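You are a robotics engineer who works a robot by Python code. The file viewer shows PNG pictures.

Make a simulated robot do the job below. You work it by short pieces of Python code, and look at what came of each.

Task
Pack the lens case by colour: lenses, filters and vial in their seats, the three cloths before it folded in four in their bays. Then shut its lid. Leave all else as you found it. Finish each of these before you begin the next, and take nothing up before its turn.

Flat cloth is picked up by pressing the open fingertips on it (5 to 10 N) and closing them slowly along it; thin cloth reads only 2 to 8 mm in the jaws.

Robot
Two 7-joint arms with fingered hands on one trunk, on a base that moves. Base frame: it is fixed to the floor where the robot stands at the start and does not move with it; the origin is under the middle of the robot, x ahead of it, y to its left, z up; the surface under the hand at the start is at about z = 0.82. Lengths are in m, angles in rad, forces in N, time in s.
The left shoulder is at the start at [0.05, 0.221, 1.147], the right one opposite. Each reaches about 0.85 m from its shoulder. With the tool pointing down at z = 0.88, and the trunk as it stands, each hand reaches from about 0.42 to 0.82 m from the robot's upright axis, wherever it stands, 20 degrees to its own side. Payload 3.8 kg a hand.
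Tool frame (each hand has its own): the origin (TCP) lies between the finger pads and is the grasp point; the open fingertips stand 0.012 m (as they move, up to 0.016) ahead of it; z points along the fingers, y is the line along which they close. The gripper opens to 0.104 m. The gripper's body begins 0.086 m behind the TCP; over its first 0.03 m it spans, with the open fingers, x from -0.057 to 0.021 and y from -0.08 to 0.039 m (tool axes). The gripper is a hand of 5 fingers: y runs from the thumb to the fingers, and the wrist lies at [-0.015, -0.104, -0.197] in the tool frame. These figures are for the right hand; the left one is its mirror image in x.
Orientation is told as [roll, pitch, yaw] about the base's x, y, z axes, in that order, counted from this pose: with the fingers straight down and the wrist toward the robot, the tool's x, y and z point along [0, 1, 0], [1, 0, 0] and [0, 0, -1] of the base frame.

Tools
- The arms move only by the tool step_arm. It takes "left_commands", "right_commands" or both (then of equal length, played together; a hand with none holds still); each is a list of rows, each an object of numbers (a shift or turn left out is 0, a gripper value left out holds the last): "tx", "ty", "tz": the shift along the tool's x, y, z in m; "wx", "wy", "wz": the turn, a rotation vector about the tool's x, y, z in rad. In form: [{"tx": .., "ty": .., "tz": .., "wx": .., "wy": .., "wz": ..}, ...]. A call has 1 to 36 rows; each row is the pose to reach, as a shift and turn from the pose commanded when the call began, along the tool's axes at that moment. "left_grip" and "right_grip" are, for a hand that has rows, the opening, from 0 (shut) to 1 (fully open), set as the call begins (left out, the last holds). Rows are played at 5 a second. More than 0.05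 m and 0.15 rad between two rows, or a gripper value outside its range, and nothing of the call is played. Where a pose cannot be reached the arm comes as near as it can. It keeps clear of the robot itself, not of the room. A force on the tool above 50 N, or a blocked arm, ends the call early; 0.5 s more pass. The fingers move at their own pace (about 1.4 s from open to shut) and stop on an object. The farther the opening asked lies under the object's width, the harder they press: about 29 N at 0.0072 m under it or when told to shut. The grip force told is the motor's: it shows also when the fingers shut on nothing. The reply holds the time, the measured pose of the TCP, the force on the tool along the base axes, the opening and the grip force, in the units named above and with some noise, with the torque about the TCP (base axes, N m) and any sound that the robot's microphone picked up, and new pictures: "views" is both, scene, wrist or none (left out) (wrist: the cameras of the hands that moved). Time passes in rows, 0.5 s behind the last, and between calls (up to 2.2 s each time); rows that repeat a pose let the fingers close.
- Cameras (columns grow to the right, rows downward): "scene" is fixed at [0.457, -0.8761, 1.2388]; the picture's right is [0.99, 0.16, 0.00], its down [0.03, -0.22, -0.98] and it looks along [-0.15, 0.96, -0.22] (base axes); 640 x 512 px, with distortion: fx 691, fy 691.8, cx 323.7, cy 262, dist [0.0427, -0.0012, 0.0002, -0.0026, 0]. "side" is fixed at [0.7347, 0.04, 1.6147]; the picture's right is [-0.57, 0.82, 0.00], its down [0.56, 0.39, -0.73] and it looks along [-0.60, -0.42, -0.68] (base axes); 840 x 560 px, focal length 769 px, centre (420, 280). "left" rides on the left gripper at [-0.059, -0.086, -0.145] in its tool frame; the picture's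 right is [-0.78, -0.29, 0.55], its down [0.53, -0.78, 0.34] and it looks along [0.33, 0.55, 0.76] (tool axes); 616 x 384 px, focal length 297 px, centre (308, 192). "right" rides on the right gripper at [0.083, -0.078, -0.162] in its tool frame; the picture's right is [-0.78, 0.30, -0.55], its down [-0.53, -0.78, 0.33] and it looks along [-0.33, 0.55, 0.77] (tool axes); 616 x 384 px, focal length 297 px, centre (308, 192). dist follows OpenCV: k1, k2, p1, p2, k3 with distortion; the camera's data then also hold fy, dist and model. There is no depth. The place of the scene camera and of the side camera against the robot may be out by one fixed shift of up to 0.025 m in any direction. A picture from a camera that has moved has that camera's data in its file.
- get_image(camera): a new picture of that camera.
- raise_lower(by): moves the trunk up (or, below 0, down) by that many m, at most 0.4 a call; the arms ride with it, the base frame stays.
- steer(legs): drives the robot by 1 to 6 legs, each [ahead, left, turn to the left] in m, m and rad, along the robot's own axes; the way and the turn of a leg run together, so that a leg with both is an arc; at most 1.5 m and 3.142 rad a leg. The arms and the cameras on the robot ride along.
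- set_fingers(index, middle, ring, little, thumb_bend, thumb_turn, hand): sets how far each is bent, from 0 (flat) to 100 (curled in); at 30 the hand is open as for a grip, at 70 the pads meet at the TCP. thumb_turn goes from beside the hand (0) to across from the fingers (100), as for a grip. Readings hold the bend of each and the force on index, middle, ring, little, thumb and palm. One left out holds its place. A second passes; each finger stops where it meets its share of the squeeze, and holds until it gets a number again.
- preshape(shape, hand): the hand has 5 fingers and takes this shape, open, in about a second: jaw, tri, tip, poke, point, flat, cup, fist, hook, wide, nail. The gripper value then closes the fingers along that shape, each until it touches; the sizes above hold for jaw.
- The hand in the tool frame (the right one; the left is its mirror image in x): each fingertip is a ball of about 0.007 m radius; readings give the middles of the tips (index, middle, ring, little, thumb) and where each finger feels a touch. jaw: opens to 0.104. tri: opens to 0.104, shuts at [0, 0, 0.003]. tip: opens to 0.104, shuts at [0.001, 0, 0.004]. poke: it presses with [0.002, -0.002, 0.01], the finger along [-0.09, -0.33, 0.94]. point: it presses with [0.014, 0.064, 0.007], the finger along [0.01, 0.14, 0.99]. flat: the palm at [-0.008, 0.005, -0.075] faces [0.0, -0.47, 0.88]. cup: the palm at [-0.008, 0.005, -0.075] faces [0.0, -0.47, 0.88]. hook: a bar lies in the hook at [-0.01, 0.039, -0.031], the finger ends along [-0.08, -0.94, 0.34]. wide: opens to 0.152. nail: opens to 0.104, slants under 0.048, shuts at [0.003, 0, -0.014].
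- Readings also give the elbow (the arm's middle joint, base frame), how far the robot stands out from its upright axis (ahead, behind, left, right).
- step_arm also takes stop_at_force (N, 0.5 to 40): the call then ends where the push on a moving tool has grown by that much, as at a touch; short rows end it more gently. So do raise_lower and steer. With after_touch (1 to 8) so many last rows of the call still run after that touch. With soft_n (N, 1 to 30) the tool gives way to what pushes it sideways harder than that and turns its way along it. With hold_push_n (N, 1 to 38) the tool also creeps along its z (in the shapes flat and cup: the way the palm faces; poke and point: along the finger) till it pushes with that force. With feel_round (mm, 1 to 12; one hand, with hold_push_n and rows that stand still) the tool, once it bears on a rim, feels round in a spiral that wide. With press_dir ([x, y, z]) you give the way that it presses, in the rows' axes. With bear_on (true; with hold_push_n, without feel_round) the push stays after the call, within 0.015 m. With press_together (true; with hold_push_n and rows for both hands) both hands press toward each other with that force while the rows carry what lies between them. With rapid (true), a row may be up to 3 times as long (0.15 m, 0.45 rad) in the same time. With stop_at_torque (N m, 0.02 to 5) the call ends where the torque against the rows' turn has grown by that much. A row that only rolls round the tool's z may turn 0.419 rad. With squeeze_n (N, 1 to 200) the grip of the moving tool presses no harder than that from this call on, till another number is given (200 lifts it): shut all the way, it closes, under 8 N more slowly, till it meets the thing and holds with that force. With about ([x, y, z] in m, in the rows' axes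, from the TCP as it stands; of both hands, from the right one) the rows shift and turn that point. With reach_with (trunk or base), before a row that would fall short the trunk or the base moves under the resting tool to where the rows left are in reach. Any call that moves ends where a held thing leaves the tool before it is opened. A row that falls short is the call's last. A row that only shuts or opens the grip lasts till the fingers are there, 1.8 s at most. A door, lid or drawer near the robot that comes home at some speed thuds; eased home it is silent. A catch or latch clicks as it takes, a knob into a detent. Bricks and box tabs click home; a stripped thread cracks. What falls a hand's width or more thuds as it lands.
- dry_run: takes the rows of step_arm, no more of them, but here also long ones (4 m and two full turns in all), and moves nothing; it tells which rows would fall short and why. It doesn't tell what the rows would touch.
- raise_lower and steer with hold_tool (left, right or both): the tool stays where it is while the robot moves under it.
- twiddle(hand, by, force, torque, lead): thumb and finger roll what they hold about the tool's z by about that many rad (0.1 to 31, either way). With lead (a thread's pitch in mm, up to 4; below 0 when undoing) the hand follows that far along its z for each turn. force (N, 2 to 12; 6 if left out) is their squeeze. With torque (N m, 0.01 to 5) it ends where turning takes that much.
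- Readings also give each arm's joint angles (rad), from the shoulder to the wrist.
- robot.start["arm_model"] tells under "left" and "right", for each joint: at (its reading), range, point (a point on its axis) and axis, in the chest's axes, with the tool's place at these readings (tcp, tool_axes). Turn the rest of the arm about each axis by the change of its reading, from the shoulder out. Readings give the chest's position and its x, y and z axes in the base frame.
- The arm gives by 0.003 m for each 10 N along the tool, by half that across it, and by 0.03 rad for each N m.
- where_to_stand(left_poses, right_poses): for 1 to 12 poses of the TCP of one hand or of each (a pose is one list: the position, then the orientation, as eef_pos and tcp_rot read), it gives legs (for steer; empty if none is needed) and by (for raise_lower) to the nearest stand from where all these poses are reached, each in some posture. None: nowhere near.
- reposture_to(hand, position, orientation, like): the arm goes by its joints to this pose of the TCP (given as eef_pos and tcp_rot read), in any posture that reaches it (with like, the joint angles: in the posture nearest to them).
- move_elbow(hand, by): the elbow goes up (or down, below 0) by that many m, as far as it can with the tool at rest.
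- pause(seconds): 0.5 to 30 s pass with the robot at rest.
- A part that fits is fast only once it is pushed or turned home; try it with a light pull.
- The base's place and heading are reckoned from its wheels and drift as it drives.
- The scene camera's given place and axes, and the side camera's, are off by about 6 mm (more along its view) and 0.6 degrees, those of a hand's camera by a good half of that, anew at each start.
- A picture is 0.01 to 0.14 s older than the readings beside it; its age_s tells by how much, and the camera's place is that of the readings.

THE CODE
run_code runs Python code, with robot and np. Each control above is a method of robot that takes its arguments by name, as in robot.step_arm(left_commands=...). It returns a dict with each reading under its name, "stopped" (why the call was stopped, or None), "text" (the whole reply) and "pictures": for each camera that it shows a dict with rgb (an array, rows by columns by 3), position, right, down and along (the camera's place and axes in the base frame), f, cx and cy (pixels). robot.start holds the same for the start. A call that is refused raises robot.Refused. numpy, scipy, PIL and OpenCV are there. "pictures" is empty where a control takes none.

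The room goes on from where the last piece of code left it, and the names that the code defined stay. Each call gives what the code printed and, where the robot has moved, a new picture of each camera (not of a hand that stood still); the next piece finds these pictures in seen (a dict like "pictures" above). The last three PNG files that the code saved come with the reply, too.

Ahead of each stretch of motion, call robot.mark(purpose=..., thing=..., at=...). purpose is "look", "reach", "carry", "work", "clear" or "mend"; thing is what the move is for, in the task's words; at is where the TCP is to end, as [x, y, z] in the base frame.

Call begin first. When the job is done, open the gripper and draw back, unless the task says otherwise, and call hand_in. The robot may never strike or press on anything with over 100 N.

Request:
begin()

```text
The code runs in /workdir/runs/start0.
t: 0.0
left_eef_pos: [0.5322, -0.0144, 1.1247]
left_tcp_rot: [-0.004, 0.002, -0.007]
left_contact_force: [0.0, 0.0, 0.0]
left_ft_torque: [0.0, 0.0, 0.0]
left_width: 0.1036
left_gripper_force: 0.2
left_shape: jaw
left_bend: [30.0, 30.0, 30.0, 30.0, 30.0, 97.0]
left_finger forces: [0.1, 0.0, 0.0, 0.0, 0.0, 0.0]
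left_fingertips: [[-0.0055, 0.0573, 0.0032], [0.0112, 0.0596, 0.0043], [0.0276, 0.0599, -0.0005], [0.0434, 0.0575, -0.0191], [-0.0006, -0.0593, 0.0023]]
left_joint angles: [1.513, 0.131, -0.813, 1.623, 0.66, -2.004, 0.93]
left_elbow: [0.3411, 0.2379, 1.109]
right_eef_pos: [0.387, -0.4208, 1.1933]
right_tcp_rot: [0.009, 0.004, 0.004]
right_contact_force: [0.0, 0.0, 0.0]
right_ft_torque: [0.0, 0.0, 0.0]
right_width: 0.1036
right_gripper_force: 0.1
right_shape: jaw
right_bend: [30.0, 30.0, 30.0, 30.0, 30.0, 97.0]
right_finger forces: [0.0, 0.0, 0.0, 0.1, 0.1, 0.0]
right_fingertips: [[0.0061, 0.0581, 0.0028], [-0.0111, 0.0589, 0.0039], [-0.0276, 0.0591, 0.0009], [-0.0432, 0.0567, -0.0186], [0.0, -0.0592, 0.0018]]
right_joint angles: [0.524, 1.473, 0.48, 1.937, 1.569, -1.806, 0.333]
right_elbow: [0.08, -0.5131, 1.1432]
trunk travel left (down, up): [-0.225, 0.231]
robot x, y, heading: [0.0012, -0.0004, -0.001]
stands out: [0.61, 0.32, 0.3, 0.58]
chest position: [0.011, -0.0002, 1.1524]
chest axes: [[0.99, 0.0, -0.1411], [0.0, 1.0, 0.0001], [0.1411, -0.0001, 0.99]]
at 0 s; pictures: scene, right, left, side
```

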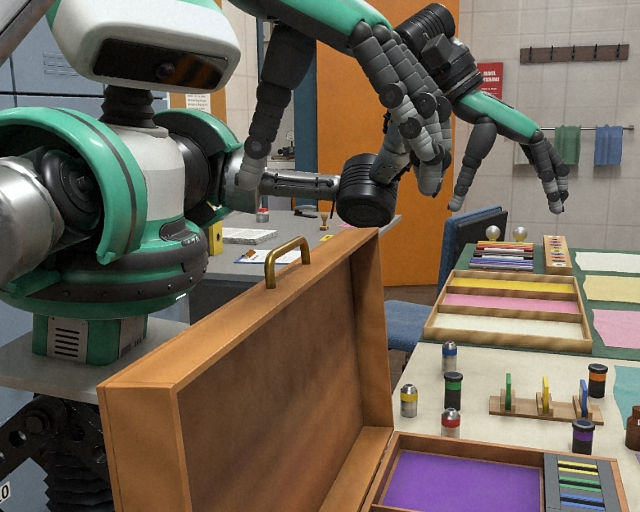

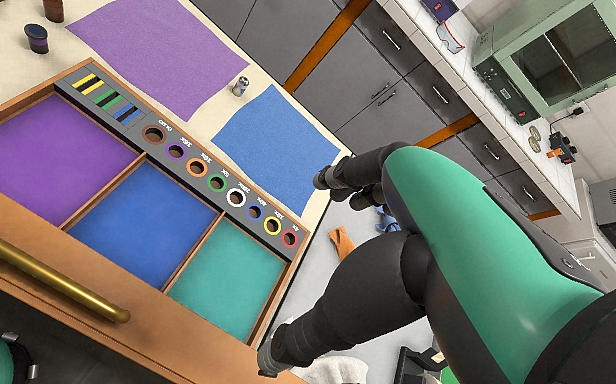

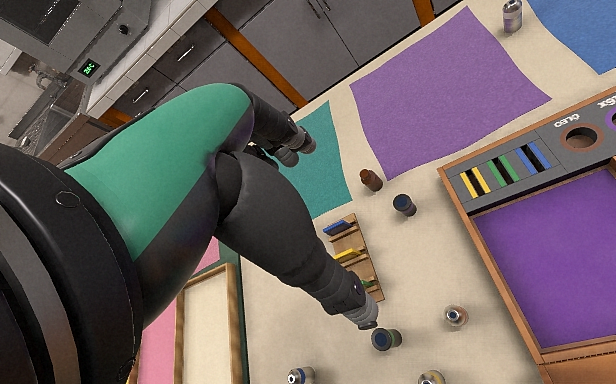

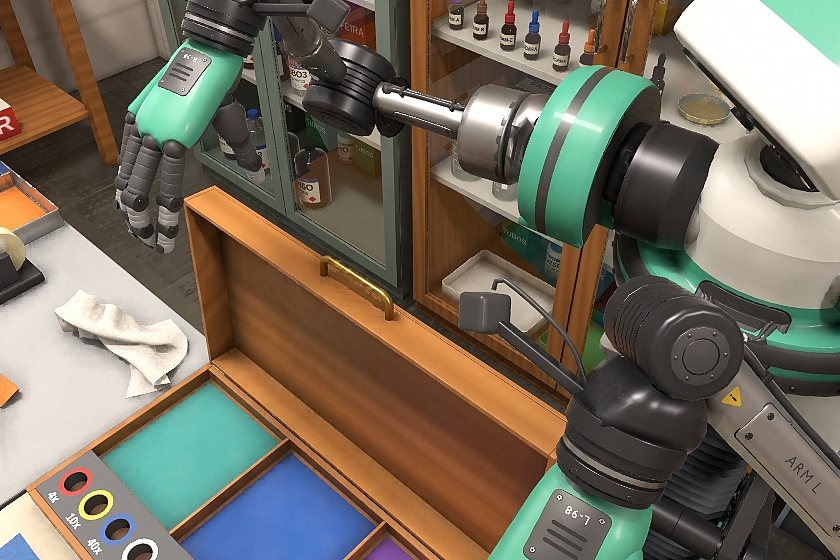

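```python
from PIL import Image
import cv2, json
st=robot.start
print(st.keys())
P0=st['pictures']
for k,p in P0.items():
    print(k,{a:(np.round(b,4).tolist() if a!='rgb' and not isinstance(b,str) else (b.shape if a=='rgb' else b)) for a,b in p.items()})
print(json.dumps(st['arm_model'],default=lambda o:np.asarray(o).tolist()))
print(st['text'])
def save(p,name,s=2,box=None):
    im=Image.fromarray(np.asarray(p['rgb']).astype(np.uint8))
    if box: im=im.crop(box)
    im=im.resize((int(im.width*s),int(im.height*s)),Image.LANCZOS); im.save(name)
save(P0['right'],'r0.png',2.5);save(P0['left'],'l0.png',2.5);save(P0['scene'],'s0.png',4,(340,200,640,512))
print([m for m in dir(robot) if not m.startswith('_')])
```

```text
dict_keys(['stopped', 'text', 't', 'left_eef_pos', 'left_tcp_rot', 'left_contact_force', 'left_ft_torque', 'left_width', 'left_gripper_force', 'left_shape', 'left_bend', 'left_finger forces', 'left_fingertips', 'left_joint angles', 'left_elbow', 'right_eef_pos', 'right_tcp_rot', 'right_contact_force', 'right_ft_torque', 'right_width', 'right_gripper_force', 'right_shape', 'right_bend', 'right_finger forces', 'right_fingertips', 'right_joint angles', 'right_elbow', 'trunk travel left (down, up)', 'robot x, y, heading', 'stands out', 'chest position', 'chest axes', 'pictures', 'arm_model'])
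scene {'position': [0.457, -0.8761, 1.2388], 'right': [0.9879, 0.1553, 0.0], 'down': [0.0344, -0.2188, -0.9752], 'along': [-0.1514, 0.9633, -0.2215], 'f': 691.0, 'cx': 323.7, 'cy': 262.0, 'fy': 691.8, 'dist': [0.0427, -0.0012, 0.0002, -0.0026, 0.0], 'model': 'radial', 'age_s': 0.034, 'rgb': (512, 640, 3)}
right {'position': [0.3105, -0.34, 1.3571], 'right': [0.302, -0.7848, 0.5412], 'down': [-0.7789, -0.5304, -0.3345], 'along': [0.5496, -0.3205, -0.7715], 'f': 297.3, 'cx': 308.0, 'cy': 192.0, 'age_s': 0.026, 'rgb': (384, 616, 3)}
left {'position': [0.4454, -0.0727, 1.2694], 'right': [-0.2995, -0.7809, -0.5483], 'down': [-0.7759, 0.5337, -0.3363], 'along': [0.5552, 0.3246, -0.7657], 'f': 297.3, 'cx': 308.0, 'cy': 192.0, 'age_s': 0.043, 'rgb': (384, 616, 3)}
side {'position': [0.7347, 0.04, 1.6147], 'right': [-0.5725, 0.8199, 0.0], 'down': [0.5603, 0.3912, -0.7301], 'along': [-0.5986, -0.418, -0.6834], 'f': 769.3, 'cx': 420.0, 'cy': 280.0, 'age_s': 0.026, 'rgb': (560, 840, 3)}
{"left": {"at": [1.51372, 0.13038, -0.81297, 1.62385, 0.65904, -2.00434, 0.92991], "range": [[-1.15192, 2.96706], [-0.40143, 2.56563], [-2.56563, 2.56563], [0.03491, 2.51327], [-2.86234, 2.86234], [-2.00713, 2.00713], [-3.00197, 3.00197]], "point": [[0.0397, 0.1522, 0.0002], [0.0397, 0.2212, 0.0002], [0.1264, 0.2326, -0.0047], [0.3327, 0.2379, 0.0039], [0.3706, 0.1644, 0.075], [0.3886, 0.0025, 0.2273], [0.4275, 0.0021, 0.1884]], "axis": [[0.0, -1.0, 0.0001], [0.0568, 0.0001, 0.9984], [-0.9899, -0.1301, 0.0563], [0.048, -0.6816, -0.7301], [-0.0807, 0.7259, -0.683], [-0.5717, -0.595, -0.5649], [-0.707, 0.0081, 0.7071]], "slides": [false, false, false, false, false, false, false], "tcp": [0.5194, -0.0141, 0.0466], "tool_axes": [[0.0082, 1.0, -0.0032], [0.9902, -0.0077, 0.1391], [0.1391, -0.0043, -0.9903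]]}, "right": {"at": [0.52447, 1.47253, 0.48066, 1.93819, 1.56835, -1.80694, 0.33423], "range": [[-1.15192, 2.96706], [-0.40143, 2.56563], [-2.56563, 2.56563], [0.03491, 2.51327], [-2.86234, 2.86234], [-2.00713, 2.00713], [-3.00197, 3.00197]], "point": [[0.0397, -0.1519, 0.0002], [0.0397, -0.221, 0.0003], [0.044, -0.3081, -0.0072], [0.0699, -0.5129, 0.0004], [0.1277, -0.5078, 0.0927], [0.2355, -0.4375, 0.2749], [0.2744, -0.437, 0.2359]], "axis": [[0.0, -1.0, 0.0001], [-0.8655, 0.0, -0.5009], [0.0492, -0.9952, -0.0848], [-0.8422, -0.087, 0.532], [0.4834, 0.3151, 0.8167], [0.2366, -0.9453, 0.2247], [0.7064, 0.0086, -0.7078]], "slides": [false, false, false, false, false, false, false], "tcp": [0.3662, -0.4205, 0.0941], "tool_axes": [[-0.0047, 1.0, 0.0075], [0.9904, 0.0036, 0.1382], [0.1382, 0.0081, -0.9904]]}}
t: 0.0
left_eef_pos: [0.5322, -0.0144, 1.1247]
left_tcp_rot: [-0.004, 0.002, -0.007]
left_contact_force: [0.0, 0.0, 0.0]
left_ft_torque: [0.0, 0.0, 0.0]
left_width: 0.1036
left_gripper_force: 0.2
left_shape: jaw
left_bend: [30.0, 30.0, 30.0, 30.0, 30.0, 97.0]
left_finger forces: [0.1, 0.0, 0.0, 0.0, 0.0, 0.0]
left_fingertips: [[-0.0055, 0.0573, 0.0032], [0.0112, 0.0596, 0.0043], [0.0276, 0.0599, -0.0005], [0.0434, 0.0575, -0.0191], [-0.0006, -0.0593, 0.0023]]
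left_joint angles: [1.513, 0.131, -0.813, 1.623, 0.66, -2.004, 0.93]
left_elbow: [0.3411, 0.2379, 1.109]
right_eef_pos: [0.387, -0.4208, 1.1933]
right_tcp_rot: [0.009, 0.004, 0.004]
right_contact_force: [0.0, 0.0, 0.0]
right_ft_torque: [0.0, 0.0, 0.0]
right_width: 0.1036
right_gripper_force: 0.1
right_shape: jaw
right_bend: [30.0, 30.0, 30.0, 30.0, 30.0, 97.0]
right_finger forces: [0.0, 0.0, 0.0, 0.1, 0.1, 0.0]
right_fingertips: [[0.0061, 0.0581, 0.0028], [-0.0111, 0.0589, 0.0039], [-0.0276, 0.0591, 0.0009], [-0.0432, 0.0567, -0.0186], [0.0, -0.0592, 0.0018]]
right_joint angles: [0.524, 1.473, 0.48, 1.937, 1.569, -1.806, 0.333]
right_elbow: [0.08, -0.5131, 1.1432]
trunk travel left (down, up): [-0.225, 0.231]
robot x, y, heading: [0.0012, -0.0004, -0.001]
stands out: [0.61, 0.32, 0.3, 0.58]
chest position: [0.011, -0.0002, 1.1524]
chest axes: [[0.99, 0.0, -0.1411], [0.0, 1.0, 0.0001], [0.1411, -0.0001, 0.99]]
['Refused', 'start']
at 0 s; pictures: r0.png, l0.png, s0.png
```

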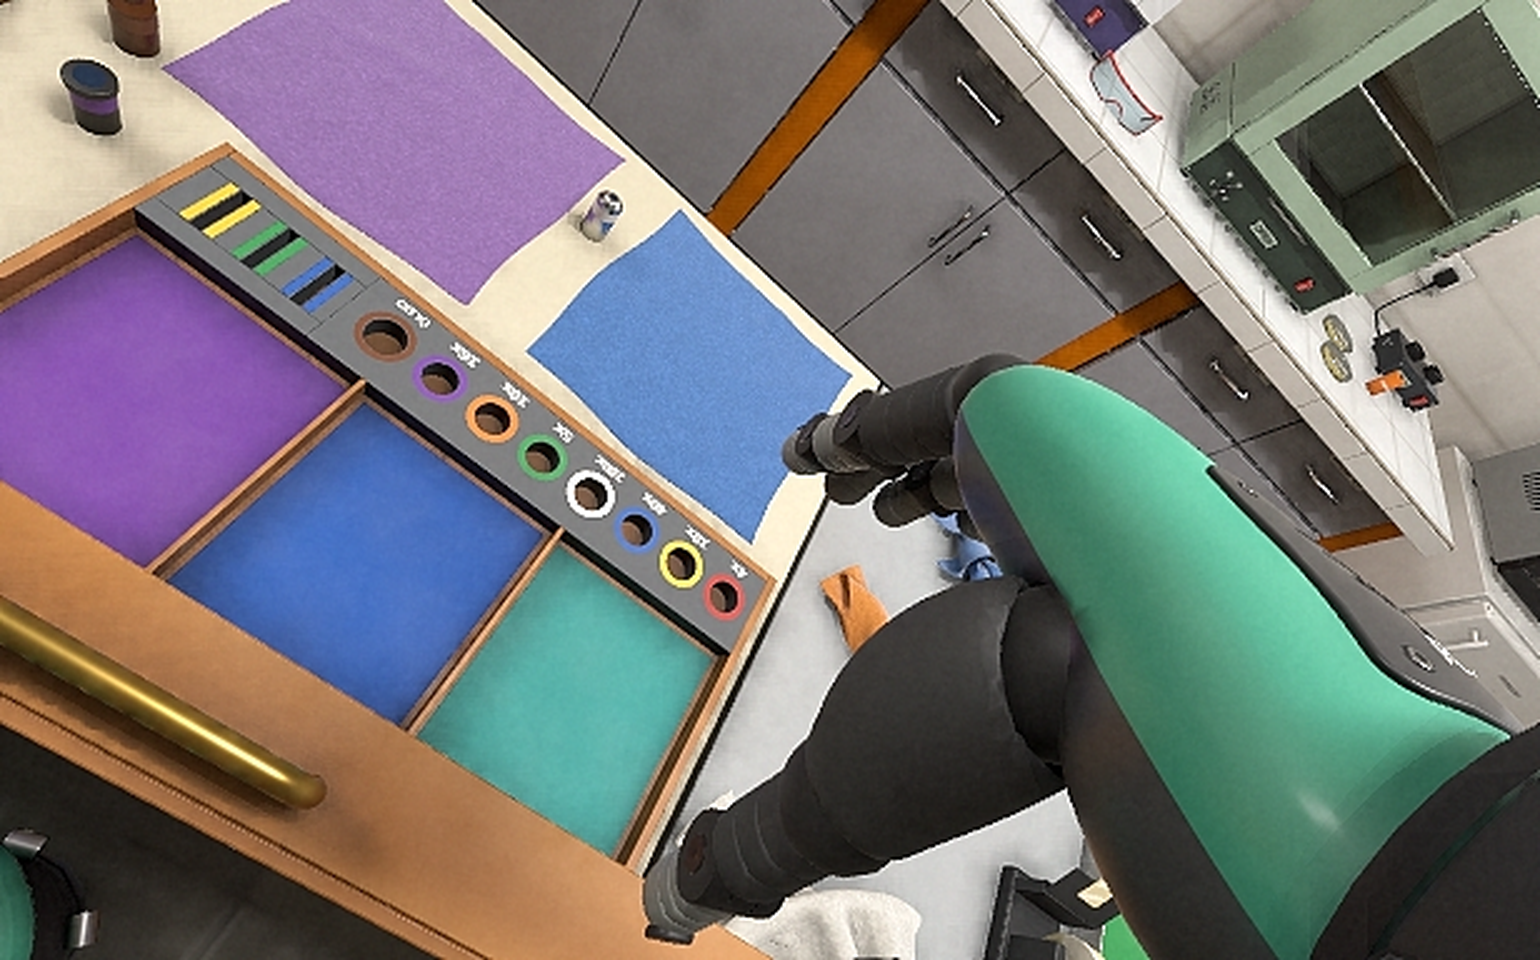

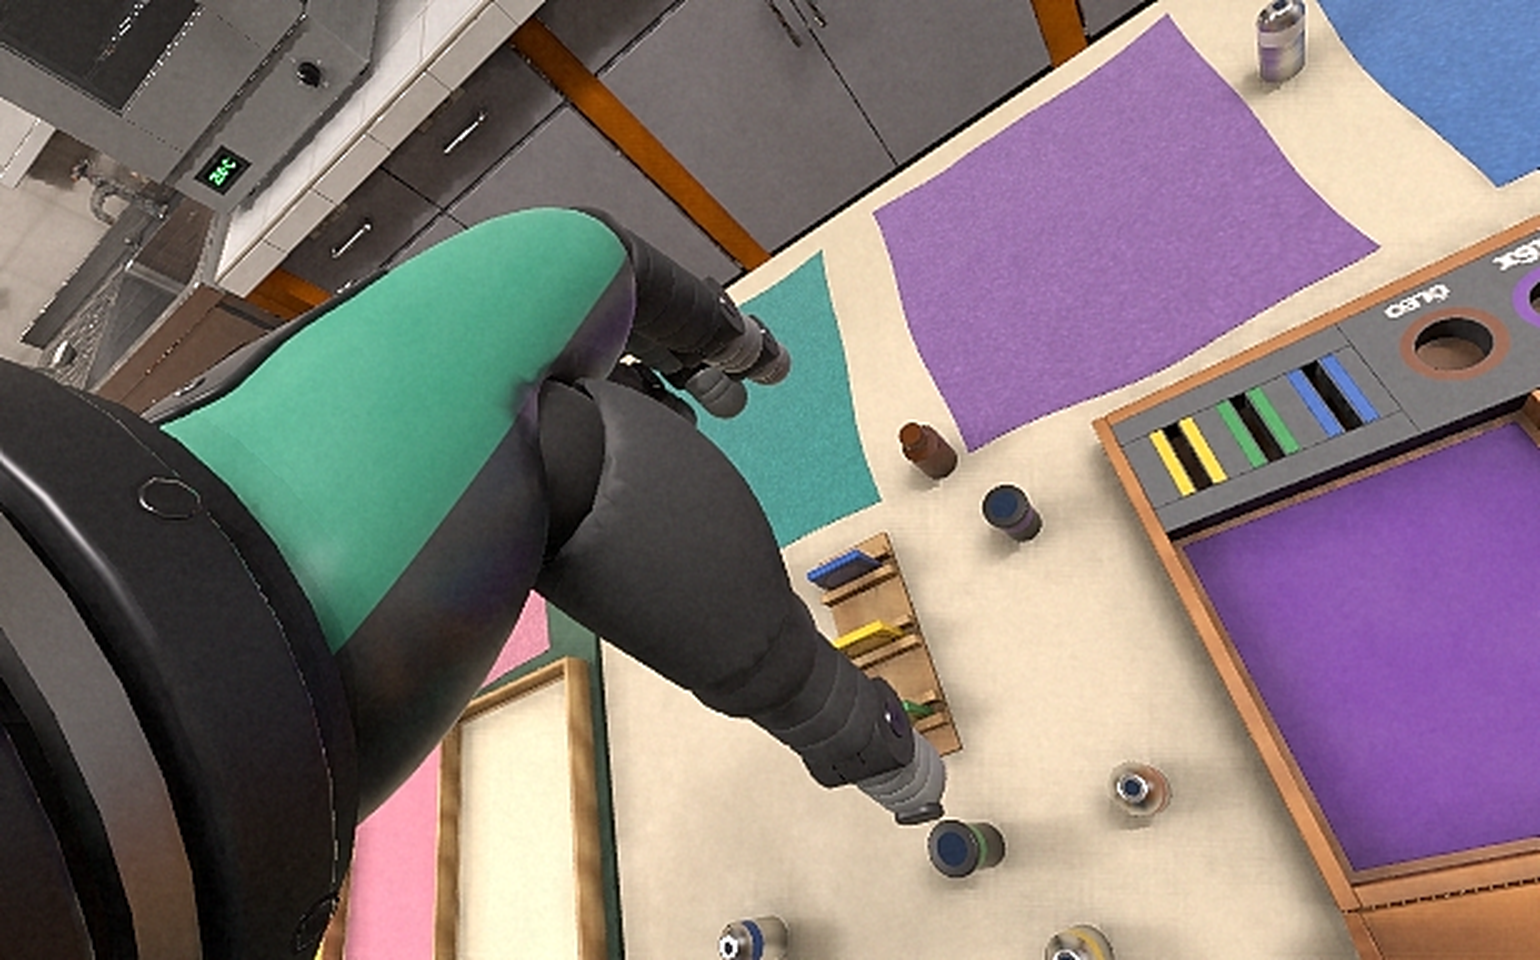

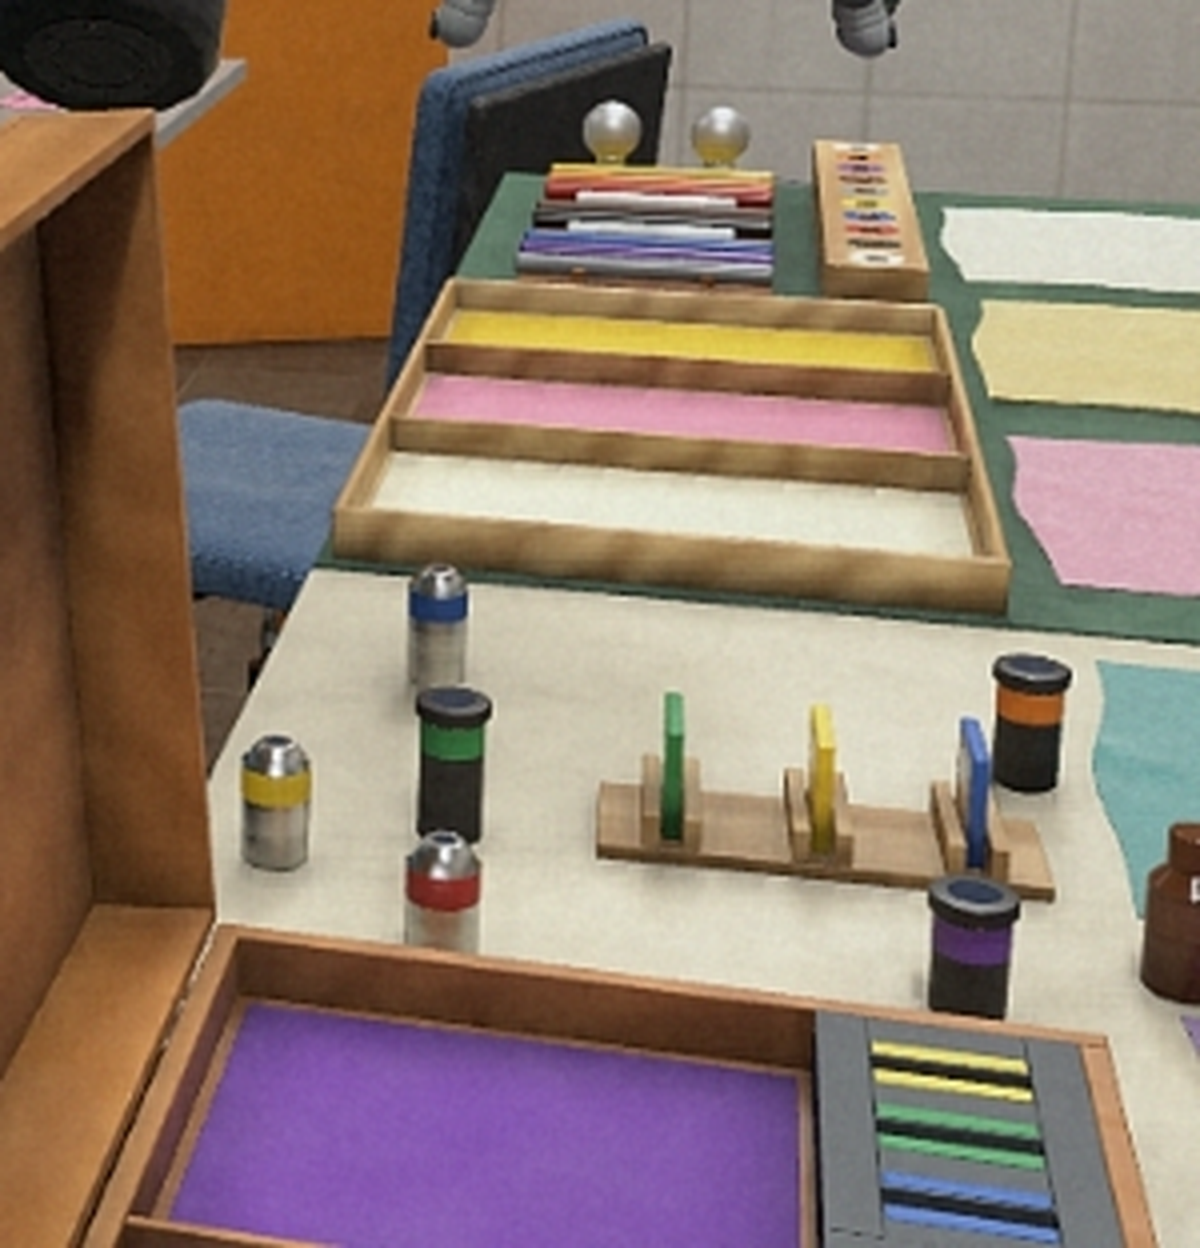

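```python
import numpy as np
from scipy.spatial.transform import Rotation as Rot
def cam(p):
    R=np.array([p['right'],p['down'],p['along']],float)
    return np.array(p['position'],float),R
def proj(p,X):
    X=np.asarray(X,float); c,R=cam(p)
    q=(X-c)@R.T
    x=q[...,0]/q[...,2]; y=q[...,1]/q[...,2]
    if p.get('dist') is not None:
        k1,k2,p1,p2,k3=p['dist']; r2=x*x+y*y; s=1+k1*r2+k2*r2*r2+k3*r2**3
        x,y=x*s+2*p1*x*y+p2*(r2+2*x*x), y*s+p1*(r2+2*y*y)+2*p2*x*y
    uv=np.stack([p['f']*x+p['cx'],p.get('fy',p['f'])*y+p['cy']],-1)
    uv[q[...,2]<=0]=-1e4
    return uv
def ray(p,uv):
    c,R=cam(p)
    x=(uv[0]-p['cx'])/p['f']; y=(uv[1]-p['cy'])/p.get('fy',p['f'])
    if p.get('dist') is not None:
        K=np.array([[p['f'],0,p['cx']],[0,p['fy'],p['cy']],[0,0,1]])
        x,y=cv2.undistortPoints(np.array([[uv]],float),K,np.array(p['dist'],float))[0,0]
    d=np.array([x,y,1])@R
    return c,d/np.linalg.norm(d)
def onz(p,uv,z):
    c,d=ray(p,uv); return c+d*(z-c[2])/d[2]
def tri(*obs):
    A=np.zeros((3,3));b=np.zeros(3);rs=[]
    for p,uv in obs:
        c,d=ray(p,uv);M=np.eye(3)-np.outer(d,d);A+=M;b+=M@c;rs.append((c,M))
    X=np.linalg.solve(A,b)
    return X,[float(np.linalg.norm(M@(X-c))) for c,M in rs]
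def ortho(p,z,xr,yr,res=0.001,name=None,grid=0.05):
    xs=np.arange(xr[1],xr[0],-res); ys=np.arange(yr[1],yr[0],-res)
    X,Y=np.meshgrid(xs,ys,indexing='ij')
    uv=proj(p,np.stack([X,Y,np.full_like(X,z)],-1)).astype(np.float32)
    im=cv2.remap(np.asarray(p['rgb']).astype(np.uint8),uv[...,0]-0.5,uv[...,1]-0.5,cv2.INTER_CUBIC)
    im=np.ascontiguousarray(im)
    if grid:
        ov=im.copy()
        for x in np.arange(np.ceil(xr[0]/grid)*grid,xr[1],grid):
            r=int(round((xr[1]-x)/res)); cv2.line(ov,(0,r),(im.shape[1],r),(255,255,255),1); cv2.putText(im,'%.3f'%x,(2,r-2),0,0.45,(255,0,0),1); cv2.putText(ov,'%.3f'%x,(2,r-2),0,0.45,(255,0,0),1)
        for y in np.arange(np.ceil(yr[0]/grid)*grid,yr[1],grid):
            c=int(round((yr[1]-y)/res)); cv2.line(ov,(c,0),(c,im.shape[0]),(255,255,255),1); cv2.putText(im,'%.2f'%y,(c+2,12),0,0.4,(255,0,0),1); cv2.putText(ov,'%.2f'%y,(c+2,12),0,0.4,(255,0,0),1)
        im=cv2.addWeighted(im,0.7,ov,0.3,0)
    if name: Image.fromarray(im).save(name)
    return im
ortho(P0['right'],0.82,(0.25,1.0),(-0.8,0.35),0.0008,'o_r.png')
ortho(P0['left'],0.82,(0.25,1.0),(-0.8,0.35),0.0008,'o_l.png')
ortho(P0['scene'],0.82,(0.25,1.0),(-0.8,0.35),0.0008,'o_s.png');
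```

```text
at 0 s; pictures: o_r.png, o_l.png, o_s.png
```

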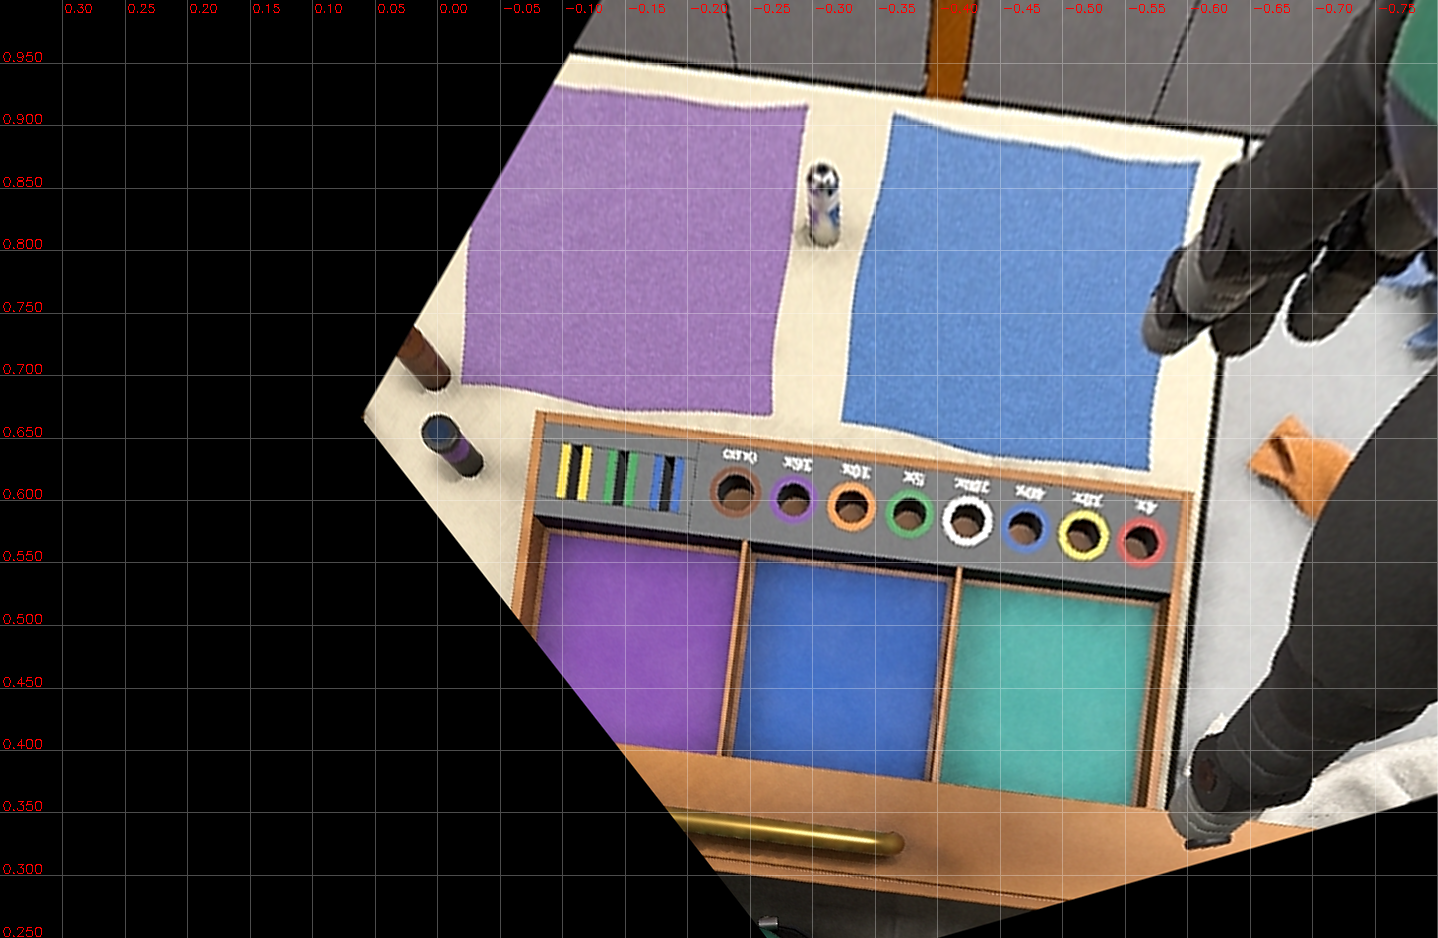

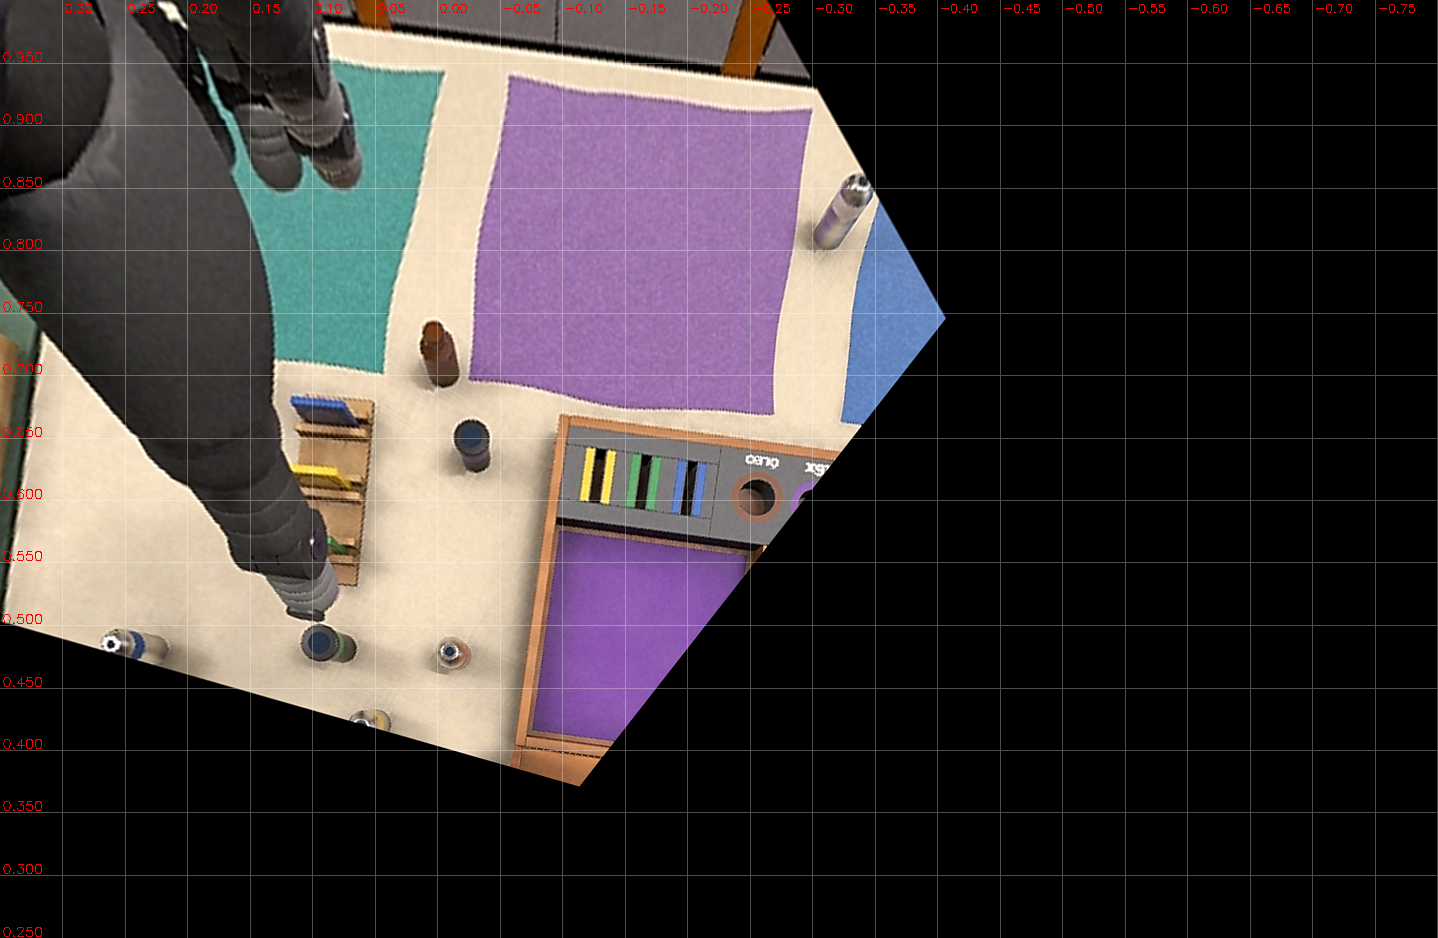

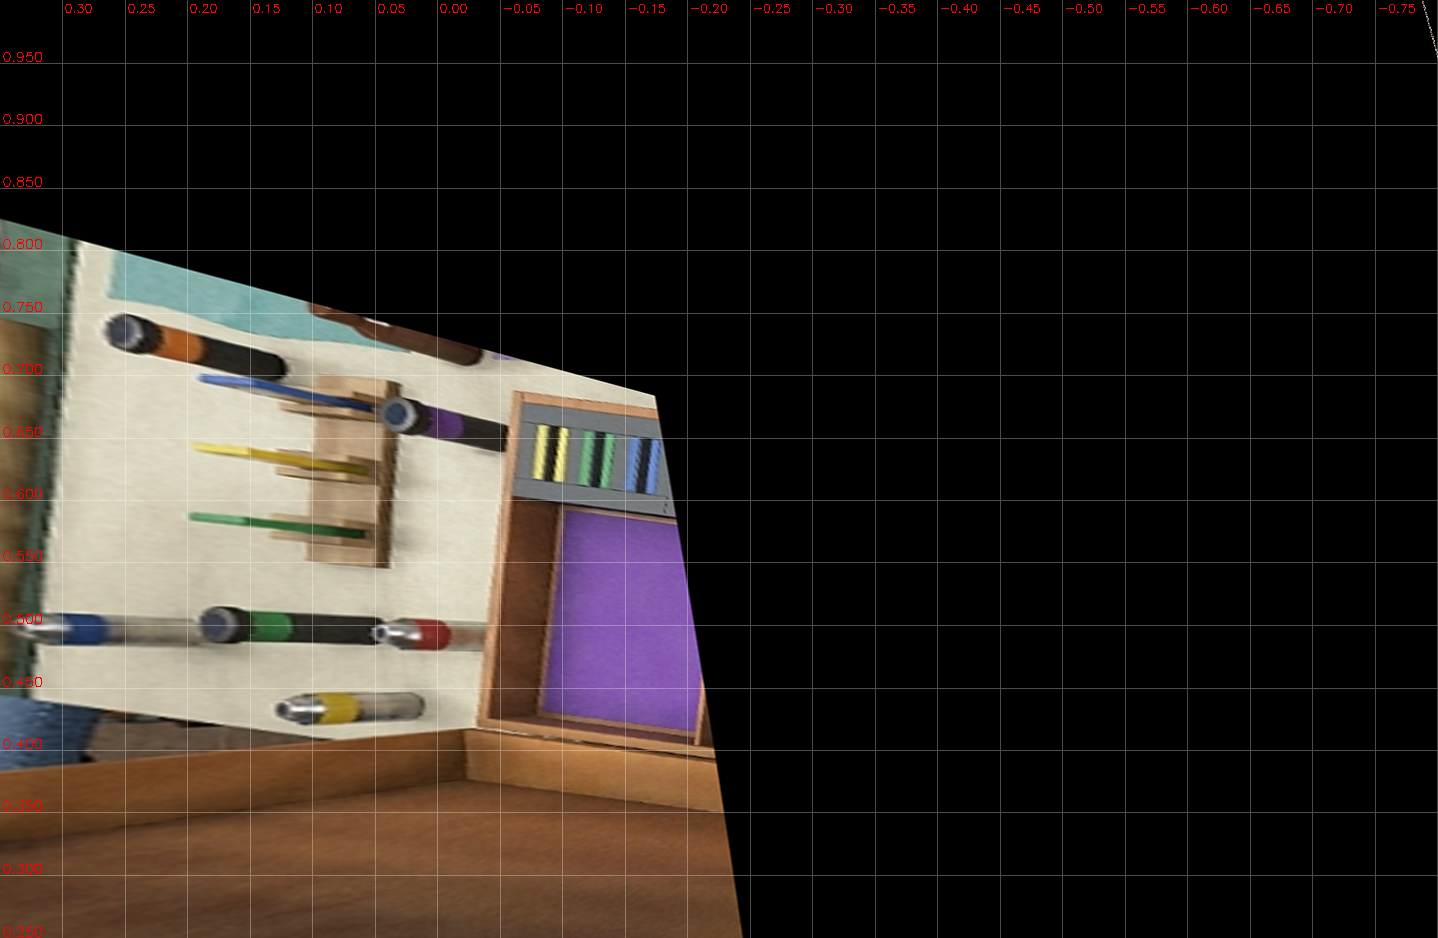

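```python
def zoom(p,box,s,name,step=20,pts=None):
    im=np.asarray(p['rgb']).astype(np.uint8)
    x0,y0,x1,y1=box
    im=np.ascontiguousarray(np.array(Image.fromarray(im).crop(box).resize((int((x1-x0)*s),int((y1-y0)*s)),Image.BICUBIC)))
    if step:
        for u in range(int(np.ceil(x0/step)*step),x1,step):
            c=int((u-x0)*s); cv2.line(im,(c,0),(c,8),(255,0,0),1); cv2.putText(im,str(u),(c+2,18),0,0.4,(255,0,0),1)
        for v in range(int(np.ceil(y0/step)*step),y1,step):
            r=int((v-y0)*s); cv2.line(im,(0,r),(8,r),(255,0,0),1); cv2.putText(im,str(v),(10,r+4),0,0.4,(255,0,0),1)
    if pts is not None:
        for uv in np.atleast_2d(pts):
            c=(int(round((uv[0]-x0)*s)),int(round((uv[1]-y0)*s)))
            cv2.drawMarker(im,c,(255,0,255),cv2.MARKER_CROSS,9,1)
    if name: Image.fromarray(im).save(name)
    return im
zoom(P0['side'],(0,160,620,560),2.5,'a.png');zoom(P0['scene'],(60,200,640,512),2.5,'b.png');zoom(P0['right'],(0,40,330,384),4,'c.png');
print(robot.dry_run(left_commands=[{'tz':0.2}]))
```

```text
{'stopped': None, 'text': 'every row is in reach\nleft fingertips at the last pose, as now bent (base frame): [[0.589, -0.022, 0.922], [0.591, -0.005, 0.921], [0.592, 0.012, 0.925], [0.589, 0.028, 0.944], [0.472, -0.015, 0.923]]', 'every row is in reach': '', 'left fingertips at the last pose, as now bent (base frame)': [[0.589, -0.022, 0.922], [0.591, -0.005, 0.921], [0.592, 0.012, 0.925], [0.589, 0.028, 0.944], [0.472, -0.015, 0.923]], 'pictures': {}}
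at 0 s; pictures: scene, side, a.png, b.png, c.png
```

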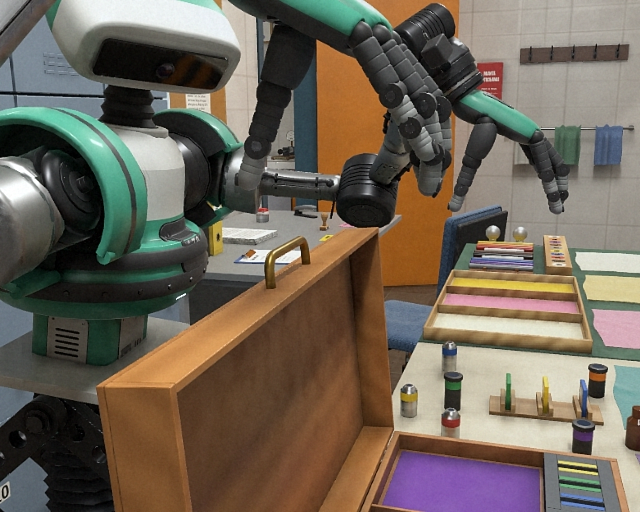

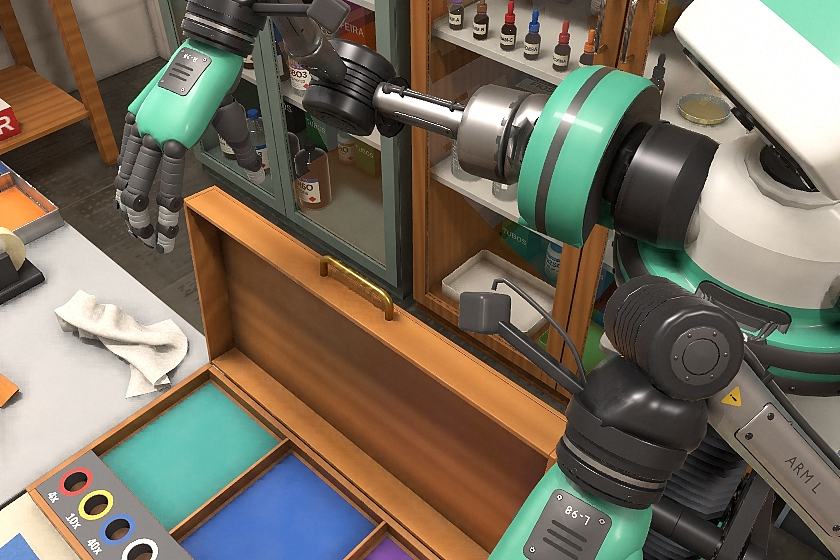

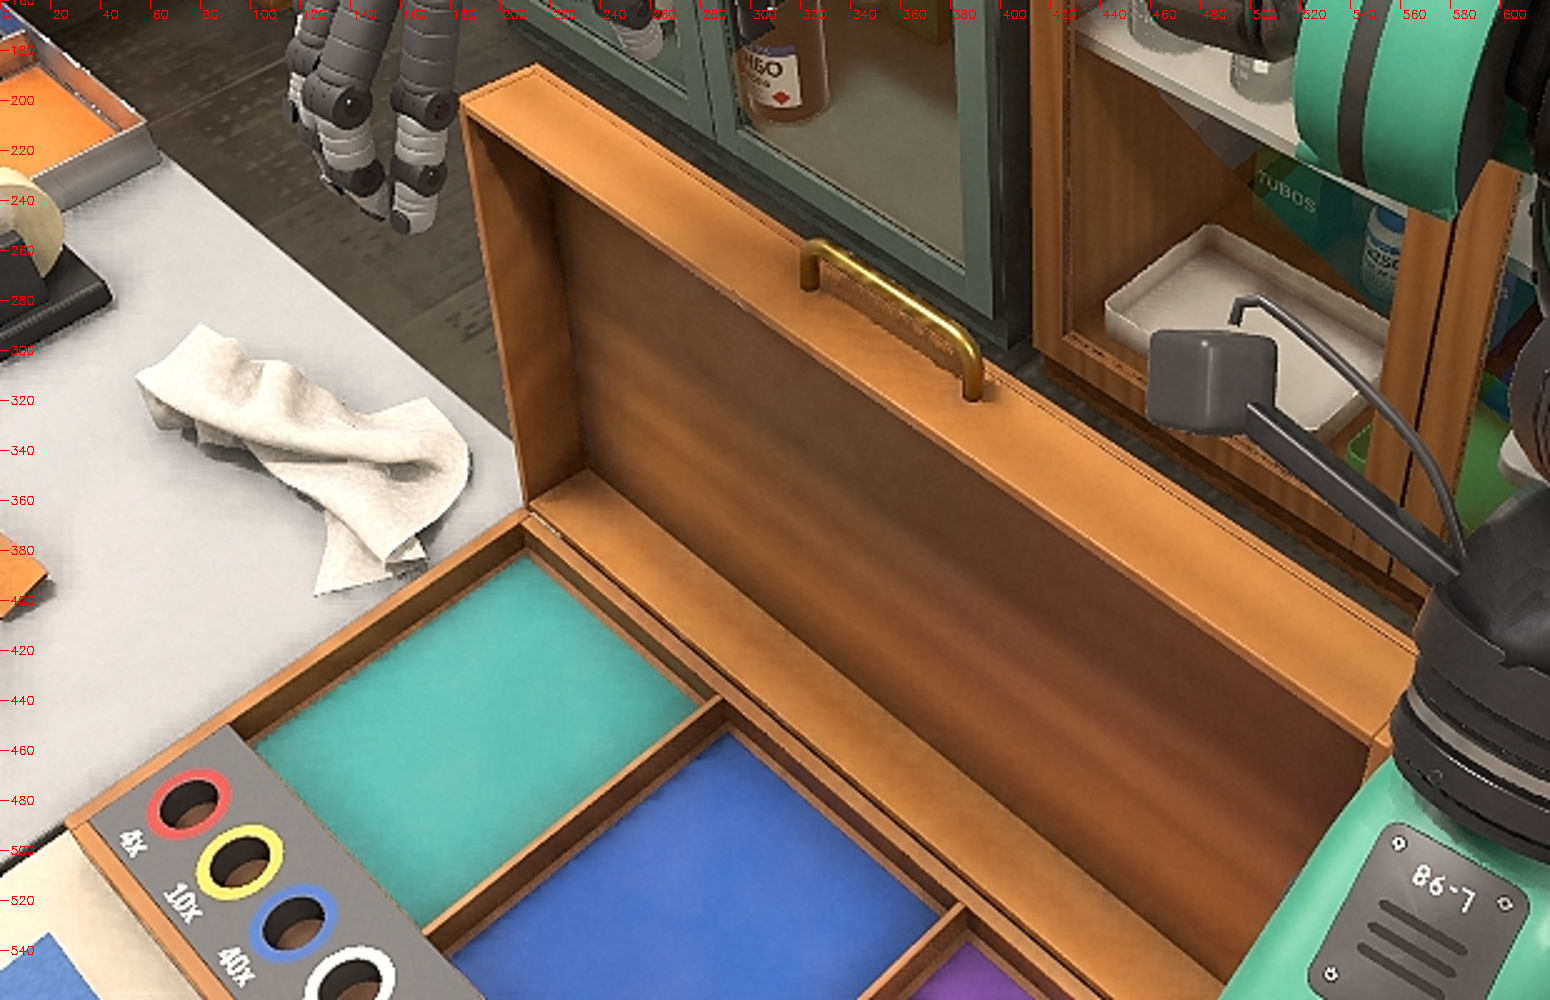

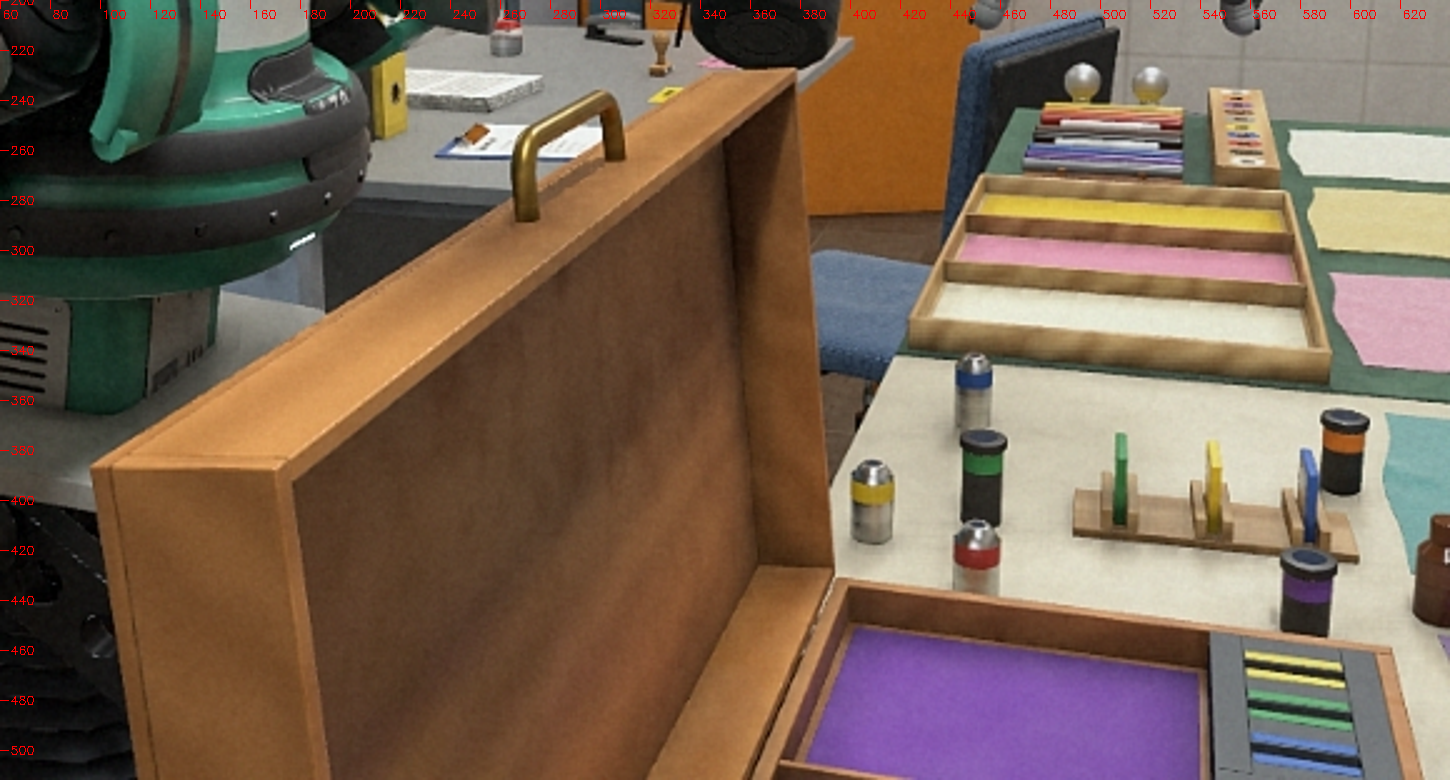

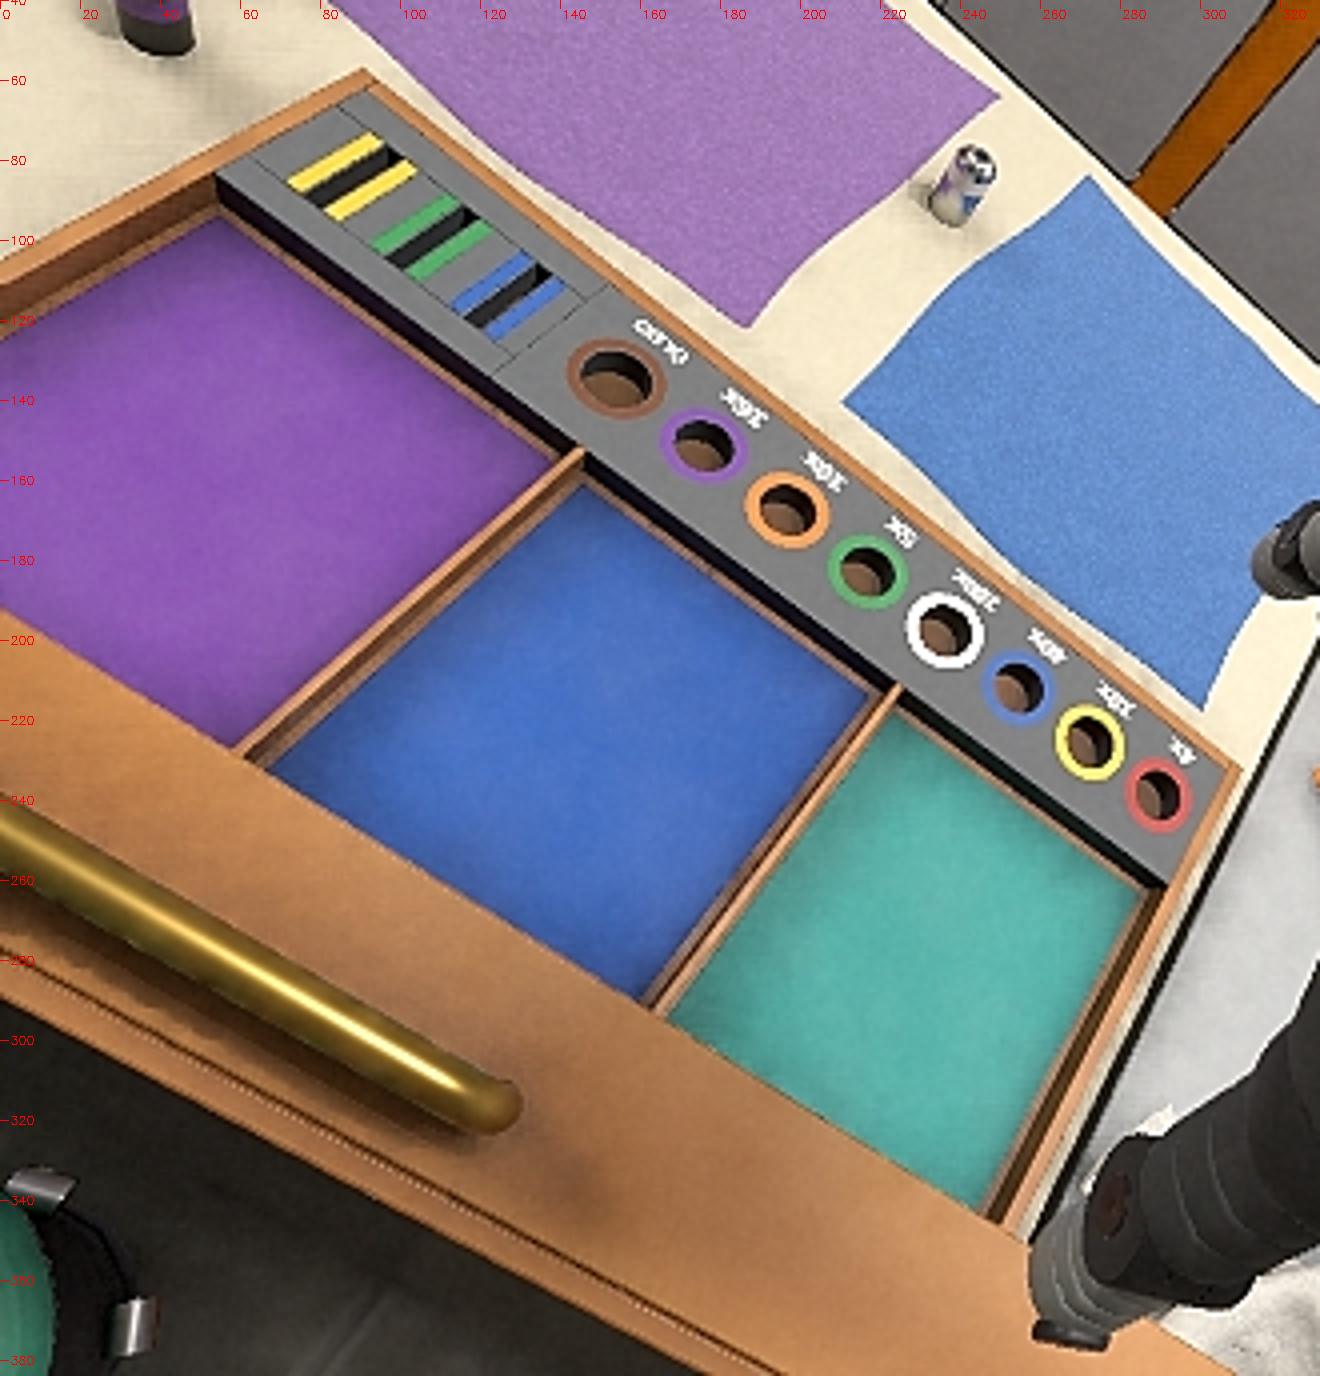

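```python
zoom(P0['left'],(380,0,616,384),4,'a.png');zoom(P0['left'],(270,140,520,384),5,'b.png');zoom(P0['scene'],(380,330,640,512),6,'c.png');
```

```text
at 0 s; pictures: a.png, b.png, c.png
```

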